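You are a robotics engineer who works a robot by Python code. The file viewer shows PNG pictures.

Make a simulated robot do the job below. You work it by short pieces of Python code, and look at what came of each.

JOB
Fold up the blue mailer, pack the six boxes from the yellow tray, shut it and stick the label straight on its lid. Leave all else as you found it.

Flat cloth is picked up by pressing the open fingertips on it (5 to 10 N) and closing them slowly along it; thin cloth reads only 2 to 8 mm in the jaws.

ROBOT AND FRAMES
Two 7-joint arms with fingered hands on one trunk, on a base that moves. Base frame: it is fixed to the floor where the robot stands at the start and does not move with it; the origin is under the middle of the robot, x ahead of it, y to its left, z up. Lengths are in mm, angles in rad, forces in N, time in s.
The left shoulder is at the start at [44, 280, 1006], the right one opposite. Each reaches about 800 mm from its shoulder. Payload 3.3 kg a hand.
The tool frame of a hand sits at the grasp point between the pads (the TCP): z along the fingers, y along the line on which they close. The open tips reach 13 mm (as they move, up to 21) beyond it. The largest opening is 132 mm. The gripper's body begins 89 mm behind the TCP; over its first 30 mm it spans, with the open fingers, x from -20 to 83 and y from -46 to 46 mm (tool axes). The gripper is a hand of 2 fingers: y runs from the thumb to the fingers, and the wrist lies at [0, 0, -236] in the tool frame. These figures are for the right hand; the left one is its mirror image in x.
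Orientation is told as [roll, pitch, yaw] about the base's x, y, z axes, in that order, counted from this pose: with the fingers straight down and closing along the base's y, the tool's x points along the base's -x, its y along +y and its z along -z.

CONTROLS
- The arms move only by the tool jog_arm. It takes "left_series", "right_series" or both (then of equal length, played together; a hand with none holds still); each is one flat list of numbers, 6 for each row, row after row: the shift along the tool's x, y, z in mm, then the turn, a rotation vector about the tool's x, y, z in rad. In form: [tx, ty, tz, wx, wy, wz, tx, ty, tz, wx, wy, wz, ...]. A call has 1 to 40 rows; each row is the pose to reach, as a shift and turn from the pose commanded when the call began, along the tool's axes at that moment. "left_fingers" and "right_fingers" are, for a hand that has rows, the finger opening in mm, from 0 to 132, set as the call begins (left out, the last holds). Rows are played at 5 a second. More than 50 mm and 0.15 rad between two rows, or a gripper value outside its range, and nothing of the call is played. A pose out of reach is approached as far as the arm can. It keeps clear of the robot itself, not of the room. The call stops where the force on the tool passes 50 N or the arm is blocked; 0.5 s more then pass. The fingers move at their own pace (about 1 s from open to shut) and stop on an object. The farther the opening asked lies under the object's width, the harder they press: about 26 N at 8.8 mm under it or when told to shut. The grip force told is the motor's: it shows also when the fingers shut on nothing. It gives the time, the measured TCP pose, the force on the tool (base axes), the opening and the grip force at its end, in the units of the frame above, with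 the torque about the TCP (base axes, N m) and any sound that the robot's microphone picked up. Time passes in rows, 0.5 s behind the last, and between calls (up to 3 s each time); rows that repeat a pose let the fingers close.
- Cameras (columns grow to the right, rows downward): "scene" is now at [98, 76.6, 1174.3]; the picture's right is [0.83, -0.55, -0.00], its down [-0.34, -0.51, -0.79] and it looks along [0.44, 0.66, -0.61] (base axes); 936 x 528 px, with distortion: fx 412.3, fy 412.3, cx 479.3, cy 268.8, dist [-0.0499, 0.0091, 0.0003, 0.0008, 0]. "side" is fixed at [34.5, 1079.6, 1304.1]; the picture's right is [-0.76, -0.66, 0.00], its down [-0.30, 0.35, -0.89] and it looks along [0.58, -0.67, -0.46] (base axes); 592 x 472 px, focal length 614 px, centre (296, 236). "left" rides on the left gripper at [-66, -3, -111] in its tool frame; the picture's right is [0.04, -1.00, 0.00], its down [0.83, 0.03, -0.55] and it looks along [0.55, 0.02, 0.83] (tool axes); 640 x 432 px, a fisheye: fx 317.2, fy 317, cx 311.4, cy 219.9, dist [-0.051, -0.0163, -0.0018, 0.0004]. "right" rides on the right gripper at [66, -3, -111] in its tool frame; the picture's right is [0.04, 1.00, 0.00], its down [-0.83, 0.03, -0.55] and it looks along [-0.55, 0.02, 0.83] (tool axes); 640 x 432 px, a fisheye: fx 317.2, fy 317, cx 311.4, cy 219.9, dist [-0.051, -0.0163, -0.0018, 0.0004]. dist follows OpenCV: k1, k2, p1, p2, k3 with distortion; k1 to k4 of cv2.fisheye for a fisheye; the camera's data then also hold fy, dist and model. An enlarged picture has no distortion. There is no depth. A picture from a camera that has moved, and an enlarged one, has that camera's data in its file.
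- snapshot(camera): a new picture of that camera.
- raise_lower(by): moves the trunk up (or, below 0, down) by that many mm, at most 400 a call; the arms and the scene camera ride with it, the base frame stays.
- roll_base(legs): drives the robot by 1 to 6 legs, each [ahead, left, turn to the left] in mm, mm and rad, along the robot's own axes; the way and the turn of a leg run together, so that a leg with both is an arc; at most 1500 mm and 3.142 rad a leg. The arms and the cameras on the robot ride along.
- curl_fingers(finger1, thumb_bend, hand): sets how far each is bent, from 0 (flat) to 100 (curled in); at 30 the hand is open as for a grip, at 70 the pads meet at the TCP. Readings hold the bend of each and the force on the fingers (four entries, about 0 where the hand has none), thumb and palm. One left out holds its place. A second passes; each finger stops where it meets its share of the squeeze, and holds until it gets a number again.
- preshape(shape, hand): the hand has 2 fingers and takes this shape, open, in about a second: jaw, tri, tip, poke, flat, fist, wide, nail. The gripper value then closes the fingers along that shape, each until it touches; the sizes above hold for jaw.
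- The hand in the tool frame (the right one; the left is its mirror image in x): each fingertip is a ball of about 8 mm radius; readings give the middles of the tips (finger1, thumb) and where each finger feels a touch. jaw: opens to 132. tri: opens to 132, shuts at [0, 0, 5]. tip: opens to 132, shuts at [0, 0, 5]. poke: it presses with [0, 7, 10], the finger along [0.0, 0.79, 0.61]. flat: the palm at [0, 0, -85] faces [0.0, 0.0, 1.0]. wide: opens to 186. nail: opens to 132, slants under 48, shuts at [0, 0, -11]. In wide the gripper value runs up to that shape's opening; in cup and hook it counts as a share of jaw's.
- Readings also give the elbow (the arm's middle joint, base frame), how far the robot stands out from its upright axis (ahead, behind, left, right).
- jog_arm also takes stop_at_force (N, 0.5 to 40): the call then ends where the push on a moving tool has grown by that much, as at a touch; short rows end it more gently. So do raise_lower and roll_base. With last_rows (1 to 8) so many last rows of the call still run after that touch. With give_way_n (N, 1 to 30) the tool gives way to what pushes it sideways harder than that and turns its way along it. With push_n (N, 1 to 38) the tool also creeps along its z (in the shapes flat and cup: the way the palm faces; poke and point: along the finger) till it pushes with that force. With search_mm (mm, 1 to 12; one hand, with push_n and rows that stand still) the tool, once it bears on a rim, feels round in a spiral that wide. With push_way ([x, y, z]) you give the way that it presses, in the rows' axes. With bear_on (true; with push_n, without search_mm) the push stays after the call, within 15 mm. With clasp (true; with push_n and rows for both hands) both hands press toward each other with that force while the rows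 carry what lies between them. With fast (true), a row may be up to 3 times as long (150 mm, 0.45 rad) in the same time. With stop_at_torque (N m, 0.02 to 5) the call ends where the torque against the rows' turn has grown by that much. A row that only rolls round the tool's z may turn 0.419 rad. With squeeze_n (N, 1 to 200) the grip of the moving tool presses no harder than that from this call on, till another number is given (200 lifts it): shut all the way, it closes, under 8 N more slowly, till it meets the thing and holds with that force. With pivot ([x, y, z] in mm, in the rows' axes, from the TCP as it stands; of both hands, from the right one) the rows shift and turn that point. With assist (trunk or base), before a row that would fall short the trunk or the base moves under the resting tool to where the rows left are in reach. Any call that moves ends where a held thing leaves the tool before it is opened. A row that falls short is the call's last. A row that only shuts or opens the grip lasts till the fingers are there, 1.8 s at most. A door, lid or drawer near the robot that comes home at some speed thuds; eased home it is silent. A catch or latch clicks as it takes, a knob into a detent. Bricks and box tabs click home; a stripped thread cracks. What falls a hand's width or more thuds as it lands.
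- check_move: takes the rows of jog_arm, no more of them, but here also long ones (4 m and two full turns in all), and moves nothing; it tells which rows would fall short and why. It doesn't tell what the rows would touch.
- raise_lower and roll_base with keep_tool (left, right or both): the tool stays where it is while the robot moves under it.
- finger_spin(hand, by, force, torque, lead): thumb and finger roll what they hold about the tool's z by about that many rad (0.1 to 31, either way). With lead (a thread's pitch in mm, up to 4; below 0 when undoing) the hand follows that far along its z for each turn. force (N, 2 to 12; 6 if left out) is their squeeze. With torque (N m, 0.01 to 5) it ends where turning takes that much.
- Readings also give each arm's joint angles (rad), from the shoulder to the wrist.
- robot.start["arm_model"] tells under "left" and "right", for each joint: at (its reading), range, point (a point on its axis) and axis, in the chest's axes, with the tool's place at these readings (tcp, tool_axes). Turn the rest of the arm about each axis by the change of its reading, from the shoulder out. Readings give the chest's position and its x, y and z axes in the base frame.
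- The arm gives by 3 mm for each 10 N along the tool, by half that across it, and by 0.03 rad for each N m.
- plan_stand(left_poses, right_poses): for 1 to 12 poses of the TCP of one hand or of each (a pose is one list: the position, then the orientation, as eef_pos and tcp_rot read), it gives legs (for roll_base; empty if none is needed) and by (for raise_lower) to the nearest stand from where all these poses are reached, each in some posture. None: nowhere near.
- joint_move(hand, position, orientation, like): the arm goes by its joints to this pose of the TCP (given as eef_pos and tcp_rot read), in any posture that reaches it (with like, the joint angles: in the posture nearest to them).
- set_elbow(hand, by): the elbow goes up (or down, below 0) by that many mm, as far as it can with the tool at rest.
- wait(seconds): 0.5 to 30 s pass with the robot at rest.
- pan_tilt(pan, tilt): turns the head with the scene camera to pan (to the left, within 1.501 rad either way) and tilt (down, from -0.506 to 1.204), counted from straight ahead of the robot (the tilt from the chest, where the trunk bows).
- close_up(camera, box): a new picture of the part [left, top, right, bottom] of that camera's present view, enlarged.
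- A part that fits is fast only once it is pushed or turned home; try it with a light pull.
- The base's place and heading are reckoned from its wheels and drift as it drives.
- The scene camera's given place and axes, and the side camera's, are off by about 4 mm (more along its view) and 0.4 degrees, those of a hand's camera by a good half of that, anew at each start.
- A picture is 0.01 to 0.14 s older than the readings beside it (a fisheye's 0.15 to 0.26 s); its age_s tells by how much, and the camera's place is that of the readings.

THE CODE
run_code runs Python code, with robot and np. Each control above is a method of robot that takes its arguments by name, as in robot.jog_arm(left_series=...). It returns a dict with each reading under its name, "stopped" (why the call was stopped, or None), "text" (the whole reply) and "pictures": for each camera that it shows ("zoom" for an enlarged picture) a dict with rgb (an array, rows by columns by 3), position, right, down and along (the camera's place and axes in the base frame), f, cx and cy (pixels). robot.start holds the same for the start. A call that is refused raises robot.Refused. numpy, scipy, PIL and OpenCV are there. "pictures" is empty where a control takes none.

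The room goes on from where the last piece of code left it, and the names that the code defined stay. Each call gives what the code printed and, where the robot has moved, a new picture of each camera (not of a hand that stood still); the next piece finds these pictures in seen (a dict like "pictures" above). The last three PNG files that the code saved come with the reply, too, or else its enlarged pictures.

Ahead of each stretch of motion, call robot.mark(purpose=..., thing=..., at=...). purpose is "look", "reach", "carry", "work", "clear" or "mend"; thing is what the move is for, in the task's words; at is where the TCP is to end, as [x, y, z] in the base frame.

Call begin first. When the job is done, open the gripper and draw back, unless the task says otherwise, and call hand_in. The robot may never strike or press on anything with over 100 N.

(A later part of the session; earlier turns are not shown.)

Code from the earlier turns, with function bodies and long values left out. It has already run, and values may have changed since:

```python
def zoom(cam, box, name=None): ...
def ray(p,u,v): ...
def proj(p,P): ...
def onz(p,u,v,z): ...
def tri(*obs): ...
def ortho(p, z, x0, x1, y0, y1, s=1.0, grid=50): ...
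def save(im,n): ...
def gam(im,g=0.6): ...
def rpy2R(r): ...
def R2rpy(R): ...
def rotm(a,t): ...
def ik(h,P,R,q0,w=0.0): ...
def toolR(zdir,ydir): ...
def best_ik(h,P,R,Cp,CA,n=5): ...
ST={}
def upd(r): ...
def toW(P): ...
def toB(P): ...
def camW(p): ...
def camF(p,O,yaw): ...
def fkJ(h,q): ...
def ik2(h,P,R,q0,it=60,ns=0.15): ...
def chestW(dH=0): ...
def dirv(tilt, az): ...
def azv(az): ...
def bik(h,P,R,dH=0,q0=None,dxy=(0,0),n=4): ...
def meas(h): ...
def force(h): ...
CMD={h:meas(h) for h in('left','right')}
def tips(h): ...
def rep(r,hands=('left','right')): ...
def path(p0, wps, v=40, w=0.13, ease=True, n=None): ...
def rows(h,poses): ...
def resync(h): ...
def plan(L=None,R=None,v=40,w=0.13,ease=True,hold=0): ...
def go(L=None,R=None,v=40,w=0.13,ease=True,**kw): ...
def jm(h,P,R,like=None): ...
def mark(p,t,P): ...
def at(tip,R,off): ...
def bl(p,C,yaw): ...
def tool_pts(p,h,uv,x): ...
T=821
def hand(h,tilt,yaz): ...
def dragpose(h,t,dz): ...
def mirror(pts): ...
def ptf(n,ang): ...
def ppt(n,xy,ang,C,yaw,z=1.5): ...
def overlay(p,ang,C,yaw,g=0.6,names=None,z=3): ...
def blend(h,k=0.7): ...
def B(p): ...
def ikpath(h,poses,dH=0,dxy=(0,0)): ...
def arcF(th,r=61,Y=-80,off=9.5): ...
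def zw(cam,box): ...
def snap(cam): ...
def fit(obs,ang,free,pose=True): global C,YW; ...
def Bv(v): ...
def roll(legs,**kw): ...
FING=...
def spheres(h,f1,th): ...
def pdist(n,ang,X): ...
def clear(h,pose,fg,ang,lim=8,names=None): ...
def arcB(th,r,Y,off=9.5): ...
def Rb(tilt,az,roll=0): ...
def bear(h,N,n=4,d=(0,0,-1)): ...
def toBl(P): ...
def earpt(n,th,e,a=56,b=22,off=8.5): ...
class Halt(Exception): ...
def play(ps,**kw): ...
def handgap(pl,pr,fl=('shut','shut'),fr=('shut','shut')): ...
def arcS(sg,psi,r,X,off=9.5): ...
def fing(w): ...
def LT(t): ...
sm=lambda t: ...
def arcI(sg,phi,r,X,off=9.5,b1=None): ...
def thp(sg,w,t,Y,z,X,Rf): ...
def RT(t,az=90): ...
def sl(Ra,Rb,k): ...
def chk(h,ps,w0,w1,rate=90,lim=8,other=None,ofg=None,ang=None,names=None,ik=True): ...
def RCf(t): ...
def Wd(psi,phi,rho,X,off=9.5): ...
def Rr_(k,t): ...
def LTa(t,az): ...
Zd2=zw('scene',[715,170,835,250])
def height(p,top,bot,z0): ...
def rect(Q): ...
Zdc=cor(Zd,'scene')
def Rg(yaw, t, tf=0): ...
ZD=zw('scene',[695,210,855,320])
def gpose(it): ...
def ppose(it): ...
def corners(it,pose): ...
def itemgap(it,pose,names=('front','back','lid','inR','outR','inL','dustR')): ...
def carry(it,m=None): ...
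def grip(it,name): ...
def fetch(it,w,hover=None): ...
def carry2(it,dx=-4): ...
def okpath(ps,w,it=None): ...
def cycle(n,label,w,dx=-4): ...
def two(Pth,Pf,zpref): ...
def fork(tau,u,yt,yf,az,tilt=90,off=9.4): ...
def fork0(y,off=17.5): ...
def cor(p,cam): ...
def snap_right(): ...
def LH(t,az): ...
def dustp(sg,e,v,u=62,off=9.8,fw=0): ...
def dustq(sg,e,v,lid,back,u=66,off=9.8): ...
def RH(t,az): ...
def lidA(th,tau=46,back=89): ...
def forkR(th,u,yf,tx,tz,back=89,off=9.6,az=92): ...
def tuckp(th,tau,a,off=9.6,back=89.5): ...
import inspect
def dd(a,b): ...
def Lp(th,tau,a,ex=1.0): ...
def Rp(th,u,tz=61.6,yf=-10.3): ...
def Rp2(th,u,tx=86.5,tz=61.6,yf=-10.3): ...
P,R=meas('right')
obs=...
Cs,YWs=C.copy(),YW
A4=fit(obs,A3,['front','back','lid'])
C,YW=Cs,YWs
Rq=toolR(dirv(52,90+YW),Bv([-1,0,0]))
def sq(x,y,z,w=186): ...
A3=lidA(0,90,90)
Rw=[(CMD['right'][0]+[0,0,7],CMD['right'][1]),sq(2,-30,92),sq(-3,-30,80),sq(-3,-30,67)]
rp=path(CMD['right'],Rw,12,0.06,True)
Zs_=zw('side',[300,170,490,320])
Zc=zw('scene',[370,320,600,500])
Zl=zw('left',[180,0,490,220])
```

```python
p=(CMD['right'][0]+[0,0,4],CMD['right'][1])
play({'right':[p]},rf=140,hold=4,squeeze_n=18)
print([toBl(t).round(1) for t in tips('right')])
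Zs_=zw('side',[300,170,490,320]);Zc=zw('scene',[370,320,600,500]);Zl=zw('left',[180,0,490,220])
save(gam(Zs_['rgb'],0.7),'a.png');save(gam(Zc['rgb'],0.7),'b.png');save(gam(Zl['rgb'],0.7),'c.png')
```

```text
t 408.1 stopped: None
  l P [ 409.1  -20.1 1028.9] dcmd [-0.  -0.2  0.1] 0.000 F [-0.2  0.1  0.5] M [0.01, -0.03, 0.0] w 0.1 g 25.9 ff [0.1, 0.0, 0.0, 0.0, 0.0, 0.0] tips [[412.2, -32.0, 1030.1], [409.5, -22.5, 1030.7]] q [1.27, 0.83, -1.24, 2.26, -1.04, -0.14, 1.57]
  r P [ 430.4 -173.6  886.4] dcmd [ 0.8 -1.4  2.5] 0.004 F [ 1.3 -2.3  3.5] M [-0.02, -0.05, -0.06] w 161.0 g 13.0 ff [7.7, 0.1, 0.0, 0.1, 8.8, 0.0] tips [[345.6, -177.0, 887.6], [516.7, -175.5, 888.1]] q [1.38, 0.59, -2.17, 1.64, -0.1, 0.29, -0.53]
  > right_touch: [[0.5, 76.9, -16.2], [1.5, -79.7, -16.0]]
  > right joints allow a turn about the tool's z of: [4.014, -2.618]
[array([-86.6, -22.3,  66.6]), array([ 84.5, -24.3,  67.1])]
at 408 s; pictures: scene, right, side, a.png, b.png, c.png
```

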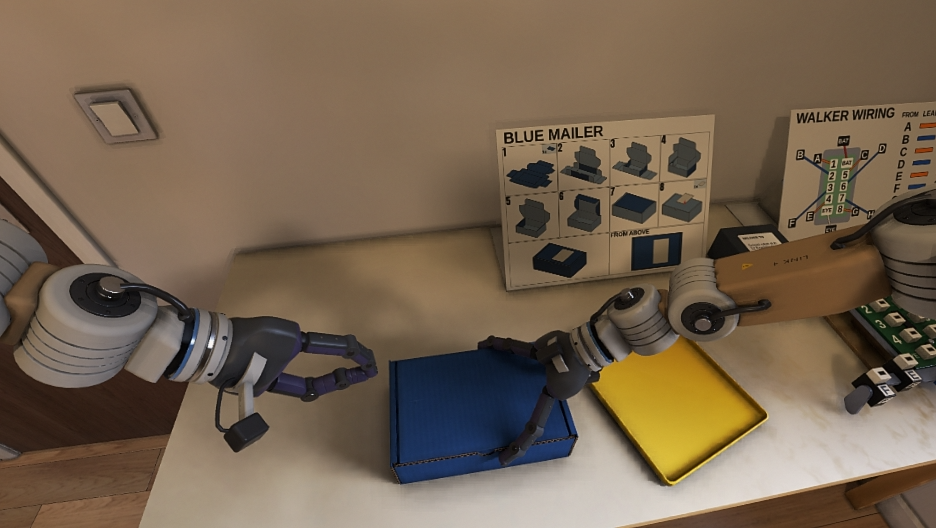

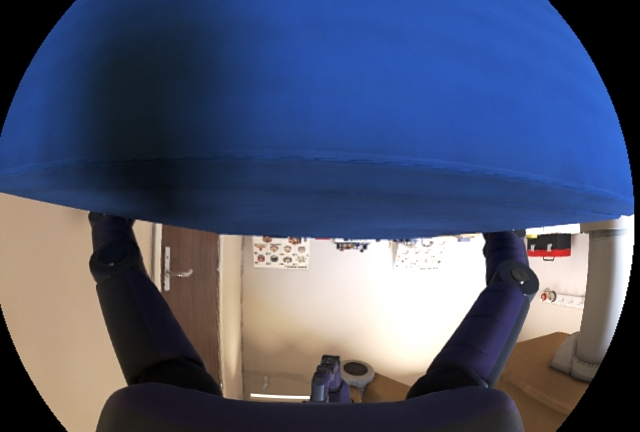

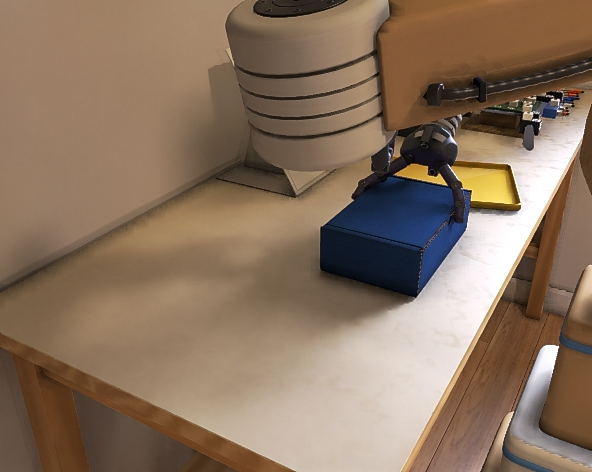

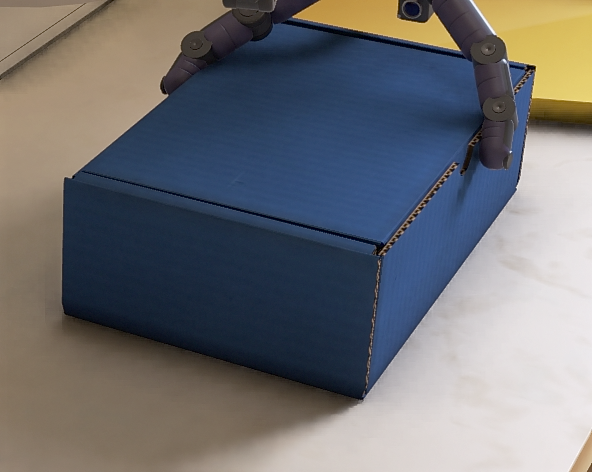

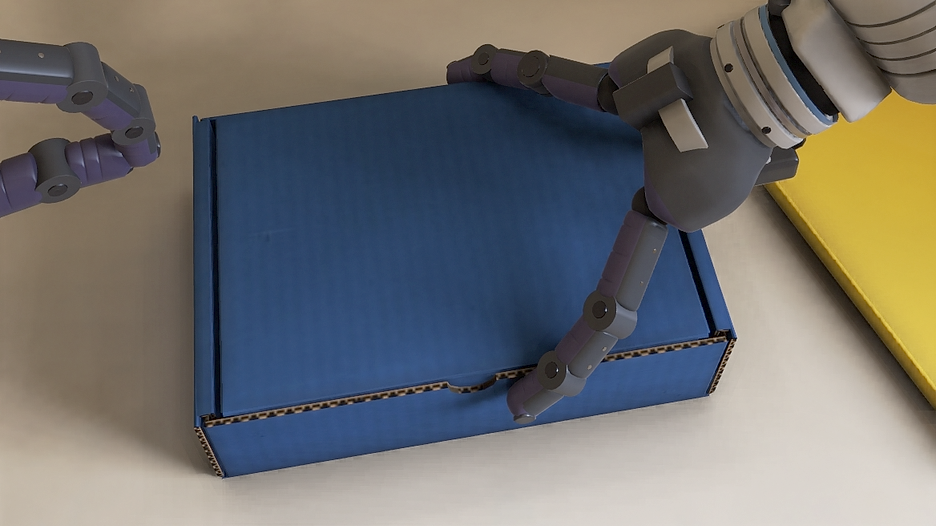

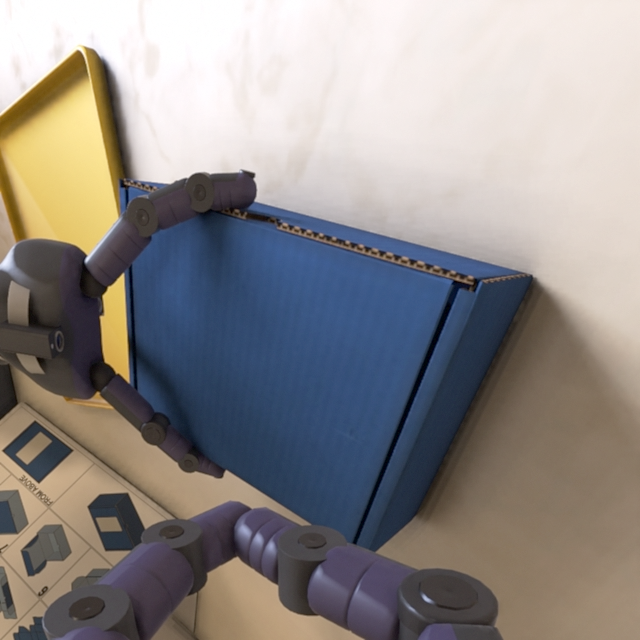

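```python
Zb=zw('scene',[600,165,725,285])
save(gam(Zb['rgb'],0.7),'a.png');save(gam(ZD['rgb'],0.7),'b.png');save(gam(Zd2['rgb'],0.7),'c.png')
for z_ in (ZD,Zdc,Zd2): print({k:(np.round(v,2) if k!='rgb' else v.shape) for k,v in z_.items() if k in('position','along','f','rgb')})
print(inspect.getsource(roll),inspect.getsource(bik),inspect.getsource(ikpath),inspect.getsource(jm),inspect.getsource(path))
```

```text
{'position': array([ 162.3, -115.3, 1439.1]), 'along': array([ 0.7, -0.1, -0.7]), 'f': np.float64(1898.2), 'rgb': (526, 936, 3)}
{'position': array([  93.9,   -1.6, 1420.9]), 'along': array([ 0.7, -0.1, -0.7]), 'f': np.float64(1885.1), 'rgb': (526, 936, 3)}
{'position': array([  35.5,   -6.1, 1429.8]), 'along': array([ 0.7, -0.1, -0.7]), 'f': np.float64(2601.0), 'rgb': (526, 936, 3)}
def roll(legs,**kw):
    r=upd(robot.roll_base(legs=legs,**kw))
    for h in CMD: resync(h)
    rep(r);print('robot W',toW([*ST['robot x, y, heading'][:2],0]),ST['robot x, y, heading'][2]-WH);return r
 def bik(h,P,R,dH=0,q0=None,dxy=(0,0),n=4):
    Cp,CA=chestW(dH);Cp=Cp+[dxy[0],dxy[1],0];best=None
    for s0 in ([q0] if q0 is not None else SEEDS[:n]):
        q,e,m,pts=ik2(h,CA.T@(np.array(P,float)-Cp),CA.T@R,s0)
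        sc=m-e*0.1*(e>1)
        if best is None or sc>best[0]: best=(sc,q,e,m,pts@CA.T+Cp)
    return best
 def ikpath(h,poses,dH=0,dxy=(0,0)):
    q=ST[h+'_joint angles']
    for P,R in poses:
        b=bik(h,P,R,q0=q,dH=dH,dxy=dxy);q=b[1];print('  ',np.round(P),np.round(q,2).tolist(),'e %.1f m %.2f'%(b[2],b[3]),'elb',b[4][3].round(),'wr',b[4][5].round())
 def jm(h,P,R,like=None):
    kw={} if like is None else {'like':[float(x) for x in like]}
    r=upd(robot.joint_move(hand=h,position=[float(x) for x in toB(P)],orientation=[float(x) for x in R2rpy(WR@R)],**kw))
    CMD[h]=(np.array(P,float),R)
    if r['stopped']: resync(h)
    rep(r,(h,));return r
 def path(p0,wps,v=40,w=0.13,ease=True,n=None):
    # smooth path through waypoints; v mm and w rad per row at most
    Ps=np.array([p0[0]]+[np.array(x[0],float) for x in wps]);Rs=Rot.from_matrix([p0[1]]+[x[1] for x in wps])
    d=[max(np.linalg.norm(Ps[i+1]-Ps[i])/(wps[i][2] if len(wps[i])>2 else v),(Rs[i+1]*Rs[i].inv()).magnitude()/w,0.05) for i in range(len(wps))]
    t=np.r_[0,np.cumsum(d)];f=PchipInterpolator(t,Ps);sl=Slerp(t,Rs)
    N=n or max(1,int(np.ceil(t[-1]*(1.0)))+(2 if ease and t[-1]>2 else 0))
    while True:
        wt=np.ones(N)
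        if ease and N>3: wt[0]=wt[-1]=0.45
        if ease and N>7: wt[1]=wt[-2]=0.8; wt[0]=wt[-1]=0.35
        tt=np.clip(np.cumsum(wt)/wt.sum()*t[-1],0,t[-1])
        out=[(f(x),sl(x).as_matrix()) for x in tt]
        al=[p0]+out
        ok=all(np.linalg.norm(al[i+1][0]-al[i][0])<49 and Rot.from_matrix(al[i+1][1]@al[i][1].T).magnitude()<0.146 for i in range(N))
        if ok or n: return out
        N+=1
at 408 s; pictures: a.png, b.png, c.png
```

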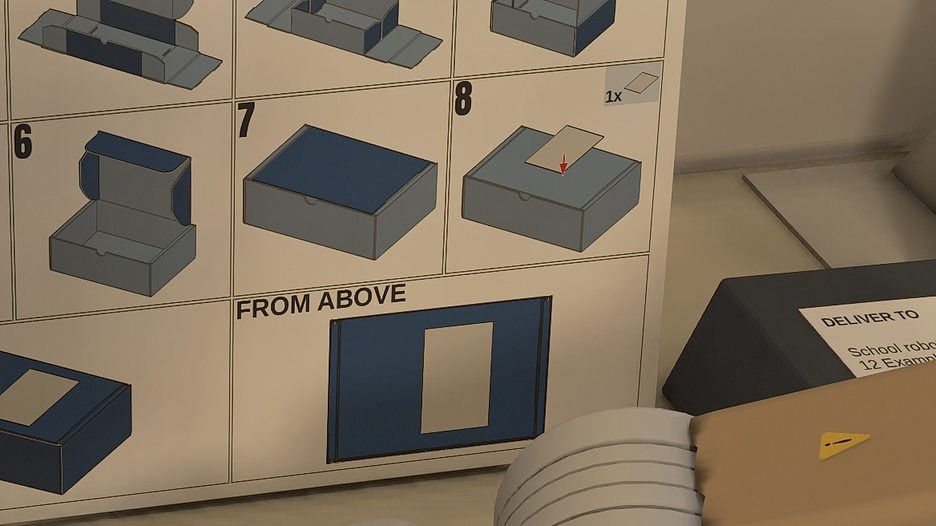

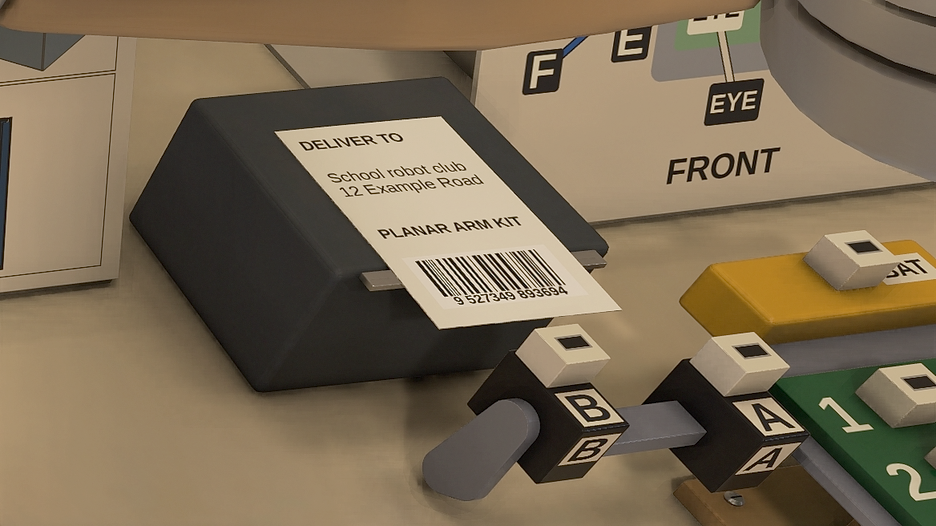

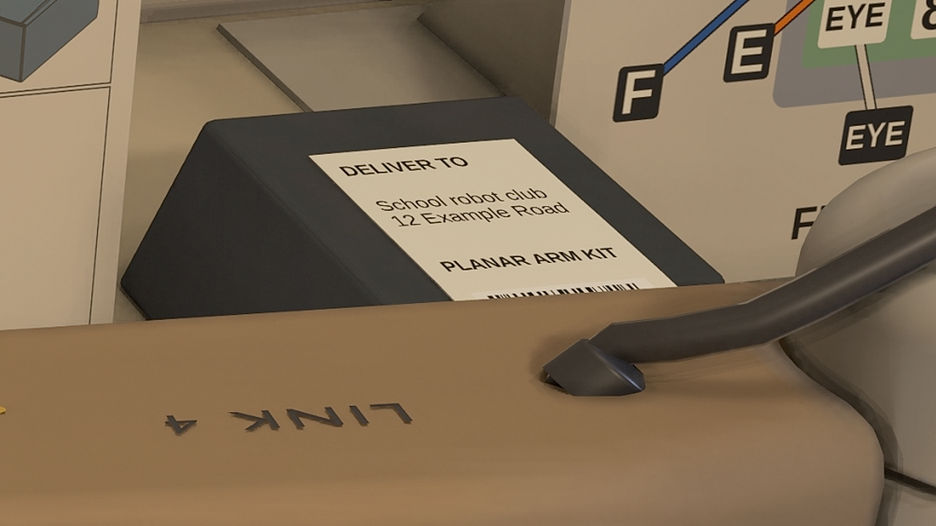

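```python
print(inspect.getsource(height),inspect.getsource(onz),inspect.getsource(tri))
for a_,b_ in [((130,220),(192,101)),((258,392),(335,277))]:
    Pb=onz(ZD,*a_,T);o,d=ray(ZD,*b_);t_=np.linalg.lstsq(d[:2,None],(Pb-o)[:2],rcond=None)[0][0];print(Pb.round(),(o+t_*d).round())
for z in (885,895,905):
    Q=np.array([onz(ZD,*u,z) for u in [(275,131),(441,117),(622,309),(439,329)]]);print(z,Q[:,:2].round().tolist(),[np.linalg.norm(Q[i]-Q[i-1]).round(1) for i in range(4)],np.degrees(np.arctan2(*(Q[0]+Q[1]-Q[2]-Q[3])[[1,0]])).round(1))
print('bar',onz(ZD,362,272,893),onz(ZD,372,287,893))
for z in (870,885,900): print(z,'B',onz(ZD,572,342,z).round(),'A',onz(ZD,750,350,z).round())
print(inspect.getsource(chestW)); print(robot.start['arm_model']['right'][0] if isinstance(robot.start['arm_model']['right'],list) else {k:v for k,v in robot.start['arm_model']['right'].items()})
print([ (k,v) for k,v in ST.items() if 'stand' in k or 'axis' in k or 'robot' in k])
```

```text
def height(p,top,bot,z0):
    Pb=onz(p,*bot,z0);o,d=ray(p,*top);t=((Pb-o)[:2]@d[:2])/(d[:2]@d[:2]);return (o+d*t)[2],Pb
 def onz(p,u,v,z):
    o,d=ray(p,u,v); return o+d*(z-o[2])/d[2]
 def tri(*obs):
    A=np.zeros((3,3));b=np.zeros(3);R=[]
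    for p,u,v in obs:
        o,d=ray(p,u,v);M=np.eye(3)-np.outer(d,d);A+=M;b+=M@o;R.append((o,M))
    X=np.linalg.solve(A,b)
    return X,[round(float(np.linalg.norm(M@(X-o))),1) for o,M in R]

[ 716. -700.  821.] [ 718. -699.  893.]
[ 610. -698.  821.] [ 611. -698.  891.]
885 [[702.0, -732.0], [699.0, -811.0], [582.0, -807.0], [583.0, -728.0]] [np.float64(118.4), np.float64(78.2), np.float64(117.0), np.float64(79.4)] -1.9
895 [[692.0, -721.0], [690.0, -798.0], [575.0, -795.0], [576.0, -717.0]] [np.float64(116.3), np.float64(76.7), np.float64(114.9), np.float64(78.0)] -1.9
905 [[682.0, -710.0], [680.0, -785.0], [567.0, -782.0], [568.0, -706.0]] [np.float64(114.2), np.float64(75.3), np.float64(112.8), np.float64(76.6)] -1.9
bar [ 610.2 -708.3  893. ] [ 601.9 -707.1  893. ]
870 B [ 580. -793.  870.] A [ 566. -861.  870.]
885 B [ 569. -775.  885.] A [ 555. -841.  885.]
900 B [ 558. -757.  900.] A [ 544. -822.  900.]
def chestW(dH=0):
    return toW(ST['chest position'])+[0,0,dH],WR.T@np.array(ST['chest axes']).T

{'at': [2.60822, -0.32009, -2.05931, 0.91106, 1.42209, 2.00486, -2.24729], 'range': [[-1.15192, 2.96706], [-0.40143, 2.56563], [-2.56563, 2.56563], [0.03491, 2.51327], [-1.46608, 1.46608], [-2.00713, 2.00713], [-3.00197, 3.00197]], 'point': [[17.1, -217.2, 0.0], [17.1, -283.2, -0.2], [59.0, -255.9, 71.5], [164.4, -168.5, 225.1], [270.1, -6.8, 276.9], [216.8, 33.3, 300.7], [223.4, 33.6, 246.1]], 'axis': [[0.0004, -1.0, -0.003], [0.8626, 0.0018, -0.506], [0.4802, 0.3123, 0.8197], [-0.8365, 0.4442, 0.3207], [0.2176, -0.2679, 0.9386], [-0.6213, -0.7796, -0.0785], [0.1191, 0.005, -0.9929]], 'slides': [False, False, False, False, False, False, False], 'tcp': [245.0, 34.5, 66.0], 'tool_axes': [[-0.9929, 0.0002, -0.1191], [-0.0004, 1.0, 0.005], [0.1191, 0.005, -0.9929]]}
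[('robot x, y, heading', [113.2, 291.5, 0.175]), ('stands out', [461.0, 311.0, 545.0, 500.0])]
at 408 s; pictures: none, as the robot has not moved
```

```python
def RF(t,az): return toolR(dirv(t,az),[0,0,1.])
res=[]
for t_ in (65,):
  for dx in (-60,-100,-140,-180):
    for dy in (0,-80,-160):
      for dH in (0,-80):
        a=bik('right',[585,-740,894],RF(t_,-2),dH=dH,dxy=(dx,dy));b=bik('right',[384,-150,926],RF(t_,1),dH=dH,dxy=(dx,dy),q0=a[1])
        l=bik('left',[470,-168,900],LH(35,-78),dH=dH,dxy=(dx,dy),q0=ST['left_joint angles'])
        print(t_,dx,dy,dH,'pick e%.0f m%.2f'%(a[2],a[3]),np.round(a[1],1),'place e%.0f m%.2f'%(b[2],b[3]),np.round(b[1],1),'elb',b[4][3].round()-[65+dx,-110+dy,0],'wr',b[4][5].round()-[65+dx,-110+dy,0],'L e%.0f m%.2f'%(l[2],l[3]))
```

```text
65 -60 0 0 pick e0 m0.45 [ 0.7  0.9 -0.9  0.5 -0.1  0.4  1.1] place e0 m0.18 [-0.2 -0.2 -1.   1.8  1.1 -0.3 -0.5] elb [ -19. -196. 1003.] wr [ 165.  -44. 1026.] L e0 m0.47
65 -60 0 -80 pick e0 m0.95 [ 0.9  1.2 -1.3  1.   0.   0.2  1.5] place e0 m0.02 [-0.2 -0.4 -1.1  2.   1.2 -0.4 -0.9] elb [ -23. -152.  942.] wr [ 165.  -44. 1026.] L e0 m0.52
65 -60 -80 0 pick e0 m1.02 [ 0.5  0.9 -0.8  1.1  0.   0.   1.2] place e8 m0.00 [-0.1 -0.4 -1.2  1.4  1.3 -0.3 -0.3] elb [  17. -147. 1020.] wr [ 164.   32. 1021.] L e0 m0.65
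65 -60 -80 -80 pick e0 m1.16 [ 0.9  1.2 -1.4  1.4  0.1 -0.2  1.5] place e49 m0.00 [-0.1 -0.4 -1.2  1.7  1.4 -0.3 -0.7] elb [  20. -146.  940.] wr [162.  15. 994.] L e0 m0.60
65 -60 -160 0 pick e0 m1.20 [ 0.7  1.  -1.3  1.3  0.3 -0.3  1.4] place e138 m0.00 [ 0.1 -0.4 -1.3  1.   1.4 -0.4 -0.1] elb [  57. -145. 1023.] wr [171.  36. 953.] L e0 m0.65
65 -60 -160 -80 pick e0 m0.93 [ 0.9  1.2 -1.5  1.6  0.1 -0.4  1.5] place e12 m0.00 [ 1.  -0.4 -1.9  1.4  0.  -1.9  1.8] elb [ 243. -146. 1060.] wr [ 171.  112. 1022.] L e0 m0.59
65 -100 0 0 pick e19 m0.16 [ 0.9  0.7 -1.2  0.2 -0.   0.5  1.3] place e286 m0.00 [ 0.6 -0.4  0.3  0.  -1.5  2.  -3. ] elb [ 190. -177. 1061.] wr [270. -28. 922.] L e0 m0.34
65 -100 0 -80 pick e0 m0.64 [ 1.   1.  -1.4  0.7 -0.   0.3  1.5] place e0 m0.13 [ 1.2  0.1 -2.   2.   0.2 -1.9  1.8] elb [ 298. -288. 1091.] wr [ 205.  -44. 1026.] L e0 m0.41
65 -100 -80 0 pick e0 m0.74 [ 0.7  0.8 -0.8  0.8 -0.1  0.1  1.1] place e1 m0.00 [ 0.1 -0.4 -1.2  1.3  1.3 -0.4 -0.2] elb [  62. -146. 1023.] wr [ 205.   36. 1025.] L e0 m0.61
65 -100 -80 -80 pick e0 m1.11 [ 0.9  1.1 -1.3  1.1 -0.  -0.1  1.5] place e0 m0.16 [ 1.2 -0.1 -1.9  1.7  0.2 -1.9  1.7] elb [ 282. -217. 1073.] wr [ 205.   36. 1026.] L e0 m0.60
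65 -100 -160 0 pick e0 m1.07 [ 0.6  0.8 -0.8  1.1  0.  -0.2  1.1] place e119 m0.00 [ 0.5 -0.4 -1.8  0.8  1.3 -1.   0.4] elb [ 142. -145. 1049.] wr [231.  51. 975.] L e0 m0.64
65 -100 -160 -80 pick e0 m1.12 [ 0.7  1.  -0.9  1.4 -0.1 -0.4  1.3] place e1 m0.00 [ 1.1 -0.4 -1.9  1.3  0.3 -1.7  1.6] elb [ 247. -146. 1066.] wr [ 205.  116. 1026.] L e0 m0.59
65 -140 0 0 pick e111 m0.00 [ 1.   0.5 -1.3  0.  -0.   0.6  1.3] place e340 m0.00 [ 0.8 -0.4  1.   0.  -1.5  1.7 -3. ] elb [ 224. -193. 1083.] wr [374. -62. 993.] L e0 m0.11
65 -140 0 -80 pick e13 m0.14 [ 1.1  0.7 -1.5  0.2  0.   0.5  1.6] place e890 m0.00 [-1.2 -0.4 -2.6  0.   1.5  0.1  3. ] elb [-224. -157. 1116.] wr [-359.  -32.  997.] L e0 m0.24
65 -140 -80 0 pick e6 m0.29 [ 0.9  0.6 -1.2  0.3  0.   0.3  1.3] place e0 m0.07 [ 0.4 -0.3 -1.4  1.2  1.3 -0.7  0.1] elb [ 130. -162. 1034.] wr [ 245.   36. 1026.] L e0 m0.43
65 -140 -80 -80 pick e0 m0.82 [ 1.1  0.9 -1.4  0.9 -0.   0.   1.5] place e0 m0.28 [ 1.2 -0.1 -1.9  1.6  0.3 -1.7  1.5] elb [ 284. -224. 1074.] wr [ 245.   36. 1026.] L e0 m0.53
65 -140 -160 0 pick e0 m0.78 [ 0.7  0.6 -0.8  0.8 -0.1 -0.1  1. ] place e47 m0.00 [ 0.8 -0.4 -2.   0.9  0.6 -1.4  1.3] elb [ 209. -147. 1097.] wr [ 263.   93. 1009.] L e0 m0.65
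65 -140 -160 -80 pick e0 m1.13 [ 1.   0.9 -1.3  1.2 -0.1 -0.3  1.4] place e0 m0.02 [ 1.1 -0.4 -1.8  1.2  0.2 -1.6  1.5] elb [ 249. -149. 1066.] wr [ 245.  116. 1026.] L e0 m0.60
65 -180 0 0 pick e79 m0.37 [ 1.   0.7 -1.3  0.4 -0.   0.3  1.4] place e0 m0.20 [ 0.6  0.  -1.6  1.4  1.3 -1.   0.4] elb [ 195. -256. 1041.] wr [ 285.  -44. 1026.] L e38 m0.01
65 -180 0 -80 pick e42 m0.10 [ 1.2  0.7 -1.6  0.1  0.   0.5  1.6] place e924 m0.00 [-1.2 -0.4 -2.6  0.   1.5  0.1  3. ] elb [-224. -157. 1116.] wr [-359.  -32.  997.] L e24 m0.00
65 -180 -80 0 pick e122 m1.18 [ 0.8  1.1 -1.2  1.3  0.  -0.3  1.4] place e0 m0.21 [ 0.9 -0.2 -1.9  1.2  0.8 -1.3  1.1] elb [ 237. -202. 1092.] wr [ 285.   36. 1026.] L e10 m0.01
65 -180 -80 -80 pick e2 m0.17 [ 1.2  0.6 -1.6  0.2 -0.   0.3  1.6] place e0 m0.31 [ 1.1 -0.1 -1.8  1.5  0.2 -1.6  1.5] elb [ 282. -229. 1068.] wr [ 285.   36. 1026.] L e0 m0.29
65 -180 -160 0 pick e7 m0.32 [ 1.   0.5 -1.2  0.4  0.   0.1  1.2] place e55 m0.00 [ 0.9 -0.4 -1.9  0.8  0.3 -1.3  1.6] elb [ 224. -146. 1113.] wr [ 306.   87. 1009.] L e0 m0.16
65 -180 -160 -80 pick e0 m0.82 [ 1.1  0.7 -1.5  0.9 -0.1 -0.1  1.5] place e0 m0.01 [ 1.1 -0.4 -1.7  1.1  0.1 -1.5  1.6] elb [ 251. -148. 1070.] wr [ 285.  116. 1026.] L e0 m0.45
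at 408 s; pictures: none, as the robot has not moved
```

```python
q=ST['right_joint angles']
for t_ in (55,65,72):
    a=bik('right',[585,-740,894],RF(t_,-2),q0=[0.7,0.9,-0.9,0.9,0,0.3,1.2]);print(t_,'pick e%.0f m%.2f'%(a[2],a[3]),np.round(a[1],2),a[4][3].round(),a[4][5].round())
for t_ in (68,):
  for dx in (-100,-130,-160):
    for dy in (0,50,100):
      for dH in (0,-60):
        out=''
        for q0 in ([1.2,0.1,-2,1.8,0.2,-1.7,1.6],[0,0,-1,1.7,1,-0.3,-0.3]):
            b=bik('right',[384,-150,926],RF(t_,1),dH=dH,dxy=(dx,dy),q0=q0)
            out+=' | e%.0f m%.2f %s elb%s'%(b[2],b[3],np.round(b[1],1),b[4][3].round()-[65+dx,-110+dy,0])
        l=bik('left',[470,-168,900],LH(45,-65),dH=dH,dxy=(dx,dy),q0=ST['left_joint angles'])
        print(dx,dy,dH,out,'L e%.0f m%.2f'%(l[2],l[3]))
```

```text
55 pick e0 m0.98 [ 0.5  1.2 -0.9  1.  -0.2  0.1  1.3] [ 174. -653. 1168.] [ 391. -733. 1030.]
65 pick e0 m0.93 [ 0.4  1.1 -0.8  1.   0.1  0.2  1.3] [ 163. -644. 1142.] [ 371. -733.  994.]
72 pick e0 m0.82 [ 0.3  1.  -0.8  0.8  0.2  0.3  1.3] [ 163. -629. 1117.] [ 360. -732.  967.]
-100 0 0  | e0 m0.23 [ 1.2  0.  -2.1  1.8 -0.2 -1.8  2.3] elb[ 286. -263. 1145.] | e0 m0.21 [-0.1 -0.2 -1.   1.7  1.1 -0.4 -0.3] elb[  21. -204.  997.] L e0 m0.55
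-100 0 -60  | e0 m0.14 [ 1.2  0.1 -2.   2.  -0.2 -1.9  2.1] elb[ 292. -284. 1096.] | e0 m0.11 [-0.1 -0.3 -1.   1.9  1.2 -0.4 -0.6] elb[  18. -178.  946.] L e0 m0.60
-100 50 0  | e0 m0.22 [ 1.2  0.1 -2.2  1.9 -0.3 -1.8  2.5] elb[ 292. -300. 1157.] | e0 m0.33 [-0.1 -0.1 -0.9  1.9  1.  -0.4 -0.3] elb[   7. -242.  989.] L e0 m0.38
-100 50 -60  | e0 m0.14 [ 1.2  0.2 -2.   2.1 -0.3 -1.9  2.2] elb[ 293. -328. 1107.] | e0 m0.22 [-0.1 -0.2 -0.9  2.1  1.1 -0.5 -0.6] elb[   5. -210.  936.] L e0 m0.43
-100 100 0  | e0 m0.22 [ 1.3  0.2 -2.2  2.  -0.5 -1.8  2.7] elb[ 295. -333. 1173.] | e0 m0.47 [-0.2  0.1 -0.8  2.   0.9 -0.5 -0.3] elb[  -3. -284.  987.] L e0 m0.16
-100 100 -60  | e0 m0.17 [ 1.3  0.4 -2.   2.2 -0.4 -1.8  2.4] elb[ 287. -372. 1119.] | e0 m0.33 [-0.2 -0.1 -0.8  2.2  1.  -0.6 -0.6] elb[  -4. -247.  929.] L e0 m0.24
-130 0 0  | e0 m0.33 [ 1.2  0.  -2.2  1.7 -0.1 -1.7  2.3] elb[ 291. -266. 1156.] | e0 m0.22 [ 0.1 -0.2 -1.   1.6  1.1 -0.4 -0.2] elb[  55. -208.  997.] L e0 m0.47
-130 0 -60  | e0 m0.24 [ 1.2  0.1 -2.   1.9 -0.1 -1.8  2.1] elb[ 297. -289. 1107.] | e0 m0.13 [ 0.  -0.3 -1.   1.8  1.2 -0.5 -0.5] elb[  53. -183.  945.] L e0 m0.53
-130 50 0  | e0 m0.32 [ 1.3  0.1 -2.2  1.8 -0.2 -1.7  2.4] elb[ 299. -300. 1173.] | e0 m0.35 [-0.  -0.1 -0.9  1.8  1.  -0.5 -0.2] elb[  40. -246.  988.] L e0 m0.27
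-130 50 -60  | e0 m0.26 [ 1.3  0.2 -2.   2.  -0.2 -1.8  2.2] elb[ 298. -332. 1121.] | e0 m0.24 [-0.  -0.2 -0.9  2.   1.1 -0.6 -0.6] elb[  39. -215.  934.] L e0 m0.35
-130 100 0  | e0 m0.26 [ 1.4  0.2 -2.3  1.9 -0.4 -1.7  2.7] elb[ 303. -327. 1194.] | e0 m0.49 [-0.   0.1 -0.8  1.9  0.9 -0.5 -0.2] elb[  29. -288.  985.] L e29 m0.00
-130 100 -60  | e0 m0.29 [ 1.3  0.4 -2.1  2.1 -0.4 -1.7  2.4] elb[ 294. -371. 1138.] | e0 m0.37 [-0.  -0.  -0.8  2.1  1.  -0.7 -0.5] elb[  30. -253.  927.] L e0 m0.12
-160 0 0  | e0 m0.40 [ 1.2  0.  -2.2  1.6  0.  -1.6  2.1] elb[ 294. -268. 1161.] | e0 m0.24 [ 0.2 -0.2 -1.   1.5  1.1 -0.5 -0.1] elb[  90. -214. 1001.] L e0 m0.33
-160 0 -60  | e0 m0.35 [ 1.3  0.1 -2.   1.8  0.  -1.7  2. ] elb[ 299. -292. 1113.] | e0 m0.16 [ 0.2 -0.2 -1.   1.7  1.2 -0.6 -0.4] elb[  88. -191.  948.] L e0 m0.43
-160 50 0  | e0 m0.31 [ 1.3  0.1 -2.3  1.8 -0.1 -1.6  2.3] elb[ 302. -300. 1183.] | e0 m0.37 [ 0.1 -0.  -0.9  1.7  1.  -0.6 -0.1] elb[  73. -252.  991.] L e0 m0.04
-160 50 -60  | e0 m0.37 [ 1.3  0.3 -2.   1.9 -0.1 -1.6  2.1] elb[ 302. -333. 1132.] | e0 m0.27 [ 0.1 -0.1 -0.9  1.9  1.1 -0.6 -0.5] elb[  74. -224.  936.] L e0 m0.22
-160 100 0  | e0 m0.19 [ 1.4  0.2 -2.4  1.9 -0.2 -1.6  2.6] elb[ 308. -322. 1210.] | e0 m0.51 [ 0.1  0.1 -0.9  1.8  0.9 -0.6 -0.1] elb[  61. -293.  987.] L e107 m0.00
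-160 100 -60  | e0 m0.40 [ 1.4  0.4 -2.1  2.  -0.3 -1.6  2.3] elb[ 300. -368. 1157.] | e0 m0.40 [ 0.1  0.  -0.8  2.   1.  -0.7 -0.4] elb[  65. -264.  929.] L e55 m0.00
at 408 s; pictures: none, as the robot has not moved
```

```python
P1,R1=CMD['right']
up=[(P1+[0,0,1],R1),(P1+[0,-1,6],R1),(P1+[0,-6,26],R1),(P1+[1,-18,52],R1)]
Rpre=RF(62,-2)
wp=[((445,-300,985),sl(R1,Rpre,0.25)),((480,-560,1005),sl(R1,Rpre,0.72)),((508,-738,965),Rpre)]
tr=path(up[-1],wp,45,0.135,True)
ikpath('right',up+tr)
r=robot.check_move(right_series=rows('right',up+tr));print(r['text'])
```

```text
[ 430. -172.  885.] [1.2, 0.65, -1.83, 1.62, -0.39, 0.26, -0.68] e 0.0 m 0.74 elb [ 319. -549. 1177.] wr [ 434. -359. 1030.]
   [ 430. -173.  890.] [1.14, 0.67, -1.71, 1.63, -0.49, 0.24, -0.72] e 0.0 m 0.86 elb [ 312. -552. 1168.] wr [ 434. -360. 1035.]
   [ 430. -178.  910.] [1.15, 0.7, -1.64, 1.69, -0.55, 0.23, -0.71] e 0.0 m 0.83 elb [ 308. -562. 1174.] wr [ 434. -365. 1055.]
   [ 431. -190.  936.] [1.19, 0.76, -1.61, 1.75, -0.6, 0.24, -0.67] e 0.0 m 0.76 elb [ 304. -575. 1188.] wr [ 435. -377. 1081.]
   [ 431. -197.  940.] [1.17, 0.8, -1.58, 1.77, -0.59, 0.25, -0.65] e 0.0 m 0.74 elb [ 296. -583. 1187.] wr [ 431. -386. 1081.]
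   [ 433. -212.  949.] [1.12, 0.88, -1.54, 1.81, -0.55, 0.26, -0.6] e 0.0 m 0.70 elb [ 278. -600. 1185.] wr [ 423. -408. 1082.]
   [ 436. -232.  961.] [1.05, 0.97, -1.48, 1.86, -0.5, 0.28, -0.53] e 0.0 m 0.66 elb [ 255. -619. 1185.] wr [ 412. -434. 1081.]
   [ 439. -253.  971.] [0.98, 1.06, -1.43, 1.89, -0.43, 0.3, -0.46] e 0.0 m 0.62 elb [ 231. -635. 1186.] wr [ 399. -458. 1081.]
   [ 442. -274.  979.] [0.9, 1.14, -1.37, 1.92, -0.36, 0.33, -0.39] e 0.0 m 0.59 elb [ 209. -648. 1188.] wr [ 386. -481. 1079.]
   [ 444. -296.  984.] [0.81, 1.21, -1.33, 1.94, -0.26, 0.35, -0.31] e 0.0 m 0.58 elb [ 188. -658. 1192.] wr [ 373. -502. 1075.]
   [ 448. -319.  988.] [0.72, 1.27, -1.29, 1.94, -0.16, 0.37, -0.23] e 0.0 m 0.57 elb [ 169. -665. 1197.] wr [ 359. -523. 1070.]
   [ 451. -343.  991.] [0.62, 1.33, -1.26, 1.95, -0.05, 0.39, -0.14] e 0.0 m 0.57 elb [ 153. -671. 1204.] wr [ 346. -541. 1065.]
   [ 454. -368.  994.] [0.54, 1.38, -1.23, 1.94, 0.07, 0.4, -0.03] e 0.0 m 0.57 elb [ 140. -676. 1211.] wr [ 333. -559. 1062.]
   [ 457. -393.  997.] [0.46, 1.42, -1.22, 1.94, 0.19, 0.4, 0.08] e 0.0 m 0.58 elb [ 130. -679. 1219.] wr [ 320. -575. 1060.]
   [ 461. -419.  999.] [0.39, 1.46, -1.21, 1.93, 0.31, 0.39, 0.19] e 0.0 m 0.59 elb [ 122. -682. 1227.] wr [ 308. -590. 1058.]
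   [ 464. -445. 1001.] [0.33, 1.5, -1.21, 1.92, 0.42, 0.38, 0.32] e 0.0 m 0.60 elb [ 116. -683. 1234.] wr [ 298. -604. 1058.]
   [ 468. -472. 1003.] [0.28, 1.52, -1.21, 1.9, 0.51, 0.35, 0.44] e 0.0 m 0.61 elb [ 111. -685. 1241.] wr [ 289. -616. 1059.]
   [ 471. -499. 1004.] [0.25, 1.55, -1.22, 1.88, 0.59, 0.31, 0.57] e 0.0 m 0.63 elb [ 108. -686. 1248.] wr [ 282. -628. 1061.]
   [ 475. -527. 1005.] [0.23, 1.58, -1.23, 1.87, 0.65, 0.27, 0.7] e 0.0 m 0.65 elb [ 106. -686. 1254.] wr [ 276. -640. 1064.]
   [ 479. -555. 1005.] [0.22, 1.6, -1.24, 1.85, 0.68, 0.22, 0.83] e 0.0 m 0.67 elb [ 104. -687. 1260.] wr [ 272. -650. 1068.]
   [ 483. -583. 1004.] [0.23, 1.62, -1.25, 1.82, 0.69, 0.17, 0.96] e 0.0 m 0.69 elb [ 103. -687. 1266.] wr [ 271. -661. 1072.]
   [ 488. -612. 1000.] [0.25, 1.63, -1.26, 1.79, 0.68, 0.12, 1.09] e 0.0 m 0.73 elb [ 102. -687. 1268.] wr [ 272. -673. 1074.]
   [ 492. -641.  994.] [0.27, 1.63, -1.26, 1.74, 0.64, 0.08, 1.22] e 0.0 m 0.77 elb [ 102. -687. 1269.] wr [ 275. -685. 1075.]
   [ 497. -672.  986.] [0.28, 1.62, -1.25, 1.68, 0.58, 0.05, 1.35] e 0.0 m 0.83 elb [ 103. -687. 1268.] wr [ 280. -698. 1075.]
   [ 502. -702.  976.] [0.31, 1.61, -1.23, 1.61, 0.5, 0.03, 1.48] e 0.0 m 0.90 elb [ 105. -687. 1264.] wr [ 288. -712. 1076.]
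   [ 506. -727.  968.] [0.32, 1.59, -1.2, 1.55, 0.41, 0.02, 1.57] e 0.0 m 0.97 elb [ 107. -687. 1260.] wr [ 296. -725. 1076.]
   [ 508. -738.  965.] [0.33, 1.58, -1.18, 1.51, 0.37, 0.03, 1.61] e 0.0 m 0.99 elb [ 109. -686. 1257.] wr [ 299. -731. 1076.]
every row is in reach
right fingertips at the last pose, as now bent (base frame): [[697.0, -243.0, 1043.0], [617.0, -255.0, 892.0]]
at 408 s; pictures: scene, side
```

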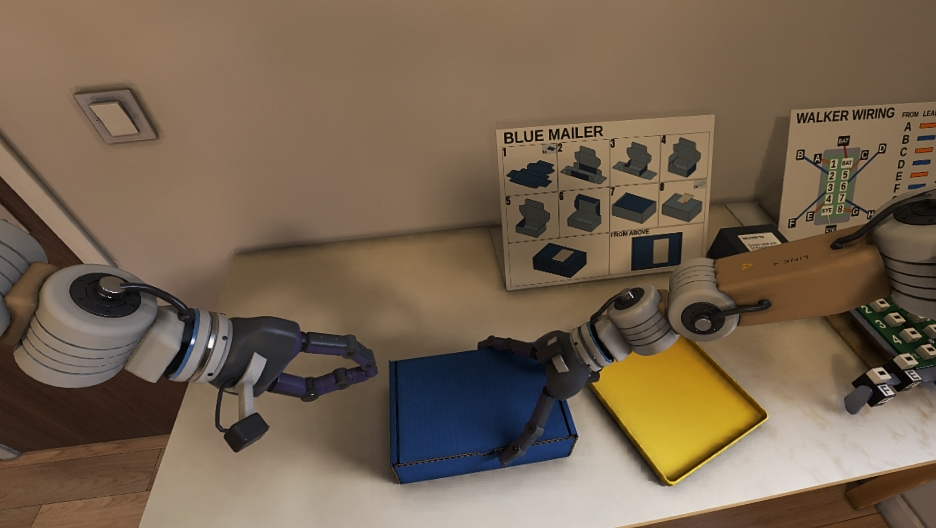

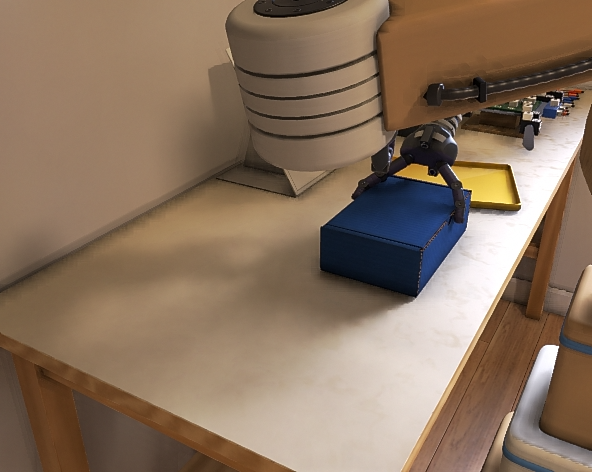

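```python
A3=lidA(0,90,91);A3['front']=90
chk('right',tr[:12],180,44,rate=40,ang=A3,lim=25,ik=False)
mark('clear','blue mailer',up[-1][0])
play({'right':up},rf=180,quiet=True)
mark('reach','label',tr[-1][0])
play({'right':tr},rf=44)
Zr=snap('right');Zc=zw('scene',[370,320,600,500]);ZD2=zw('scene',[690,200,890,340])
save(gam(Zr['rgb'],0.7),'a.png');save(gam(Zc['rgb'],0.7),'b.png');save(gam(ZD2['rgb'],0.7),'c.png')
```

```text
0 [ -1. -44. 119.] w172 {}  
1 [  0. -59. 128.] w164 {}  
2 [  3. -79. 140.] w156 {}  
3 [   5. -100.  150.] w148 {}  
4 [   7. -121.  158.] w140 {}  
5 [  10. -143.  163.] w132 {}  
6 [  12. -166.  167.] w124 {}  
7 [  15. -190.  170.] w116 {}  
8 [  18. -215.  173.] w108 {}  
9 [  20. -240.  176.] w100 {}  
10 [  23. -266.  178.] w92 {}  
11 [  26. -293.  180.] w83 {}  
[ 1.4  0.6 -2.2  1.6 -0.1  0.3 -0.5]
t 416.0 stopped: None
  l P [ 409.3  -21.6 1028.8] dcmd [-0.  -1.9  0.1] 0.002 F [ 0.5 -0.2 -0.4] M [0.01, -0.0, 0.0] w 0.1 g 26.5 ff [0.0, 0.0, 0.0, 0.0, 0.1, 0.1] tips [[412.4, -33.6, 1030.0], [409.8, -24.0, 1030.6]] q [1.27, 0.83, -1.24, 2.26, -1.04, -0.14, 1.57]
  r P [ 507.9 -739.6  965.1] dcmd [-0.1 -1.6  0.1] 0.007 F [-0.4 -0.5 -0.3] M [-0.01, -0.01, 0.0] w 44.1 g 0.1 ff [0.0, 0.0, 0.1, 0.1, 0.0, 0.0] tips [[525.8, -740.4, 988.3], [497.2, -739.4, 935.7]] q [1.04, 1.57, -1.89, 1.5, 0.38, 0.04, 1.61]
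  > right joints allow a turn about the tool's z of: [1.396, -4.538]
at 416 s; pictures: scene, right, side, a.png, b.png, c.png
```

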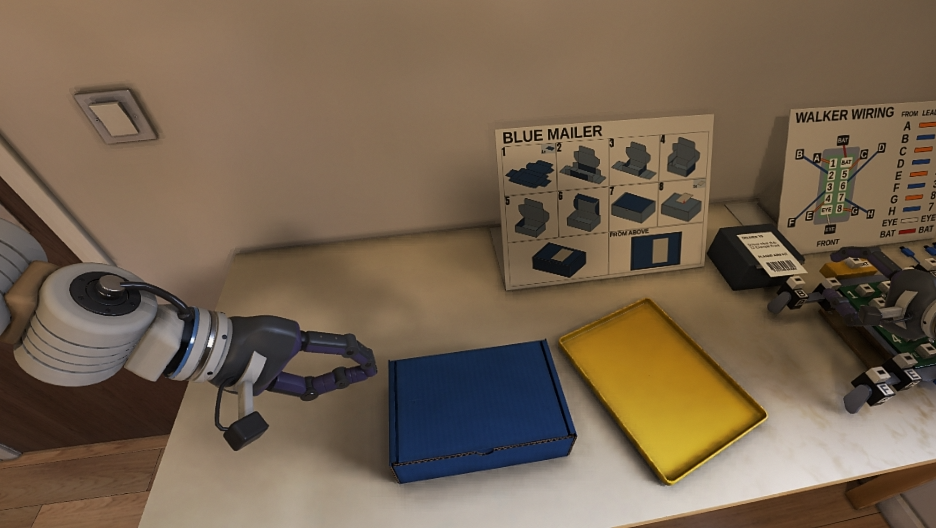

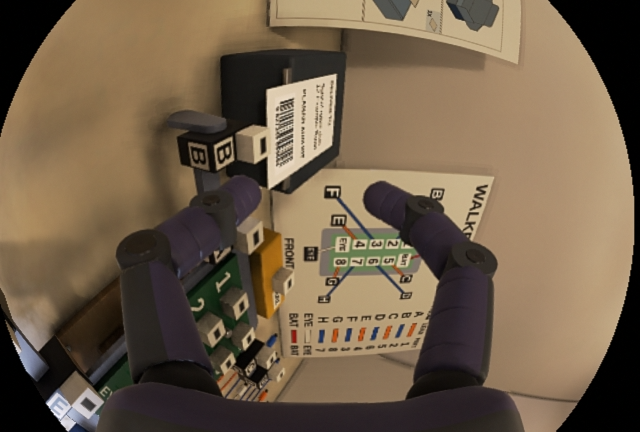

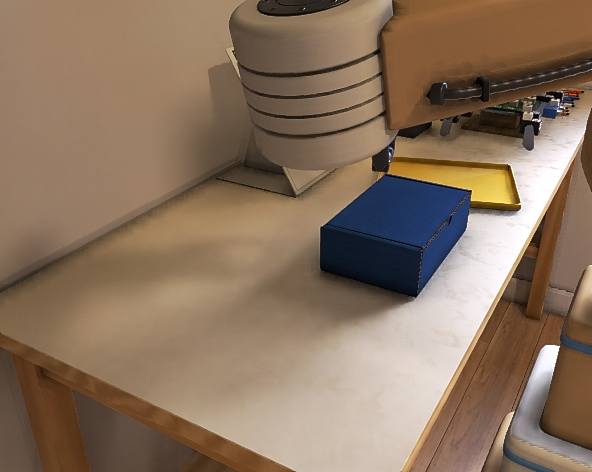

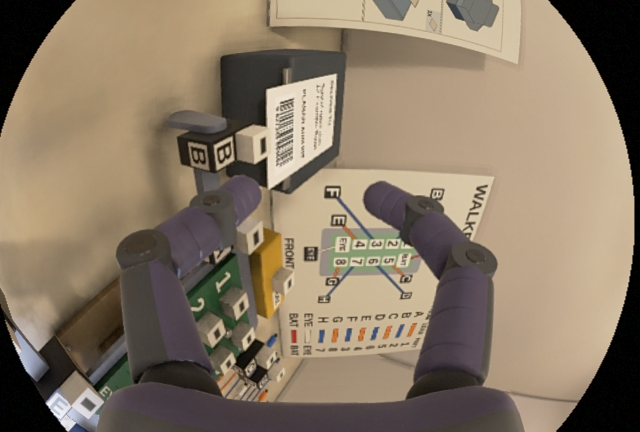

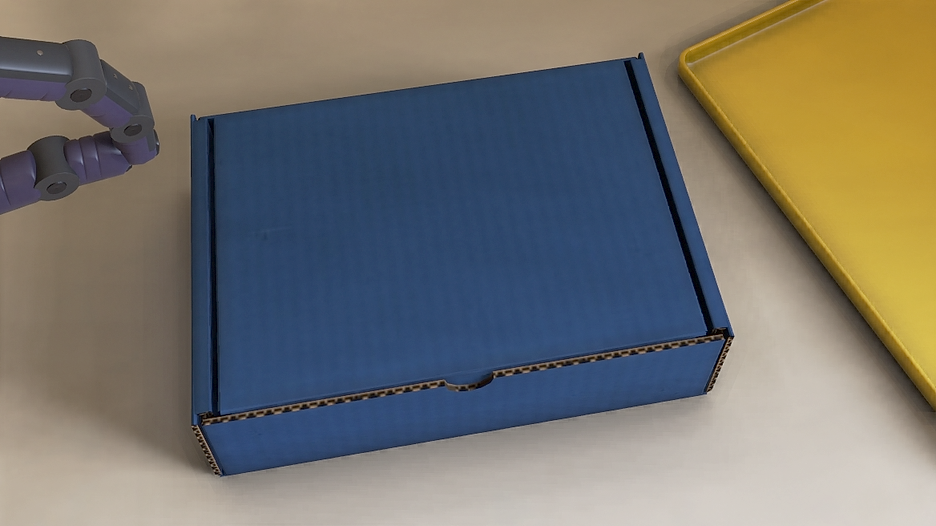

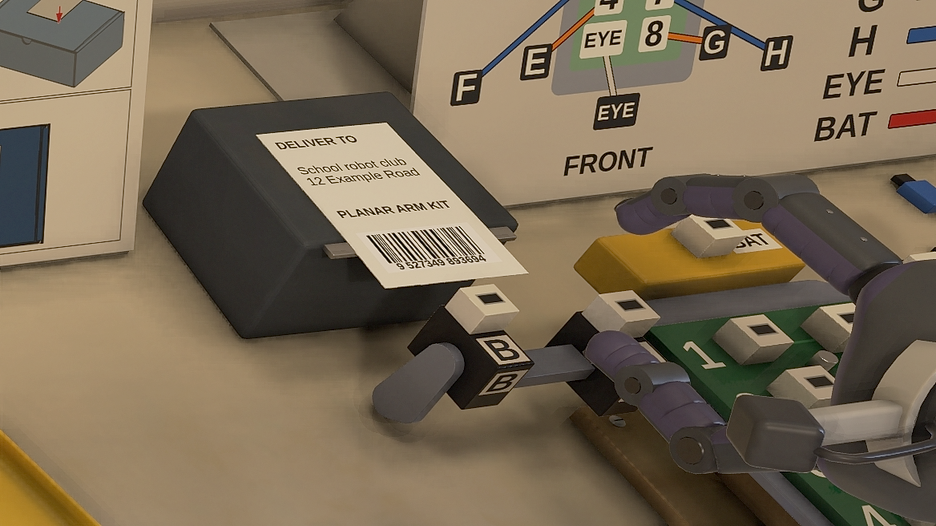

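```python
Zr=zw('right',[160,40,360,220]);ZD3=zw('scene',[755,245,835,320])
save(gam(Zr['rgb'],0.7),'a.png');save(gam(ZD3['rgb'],0.7),'b.png');print(Zr['rgb'].shape)
```

```text
(640, 640, 3)
at 416 s; pictures: a.png, b.png
```

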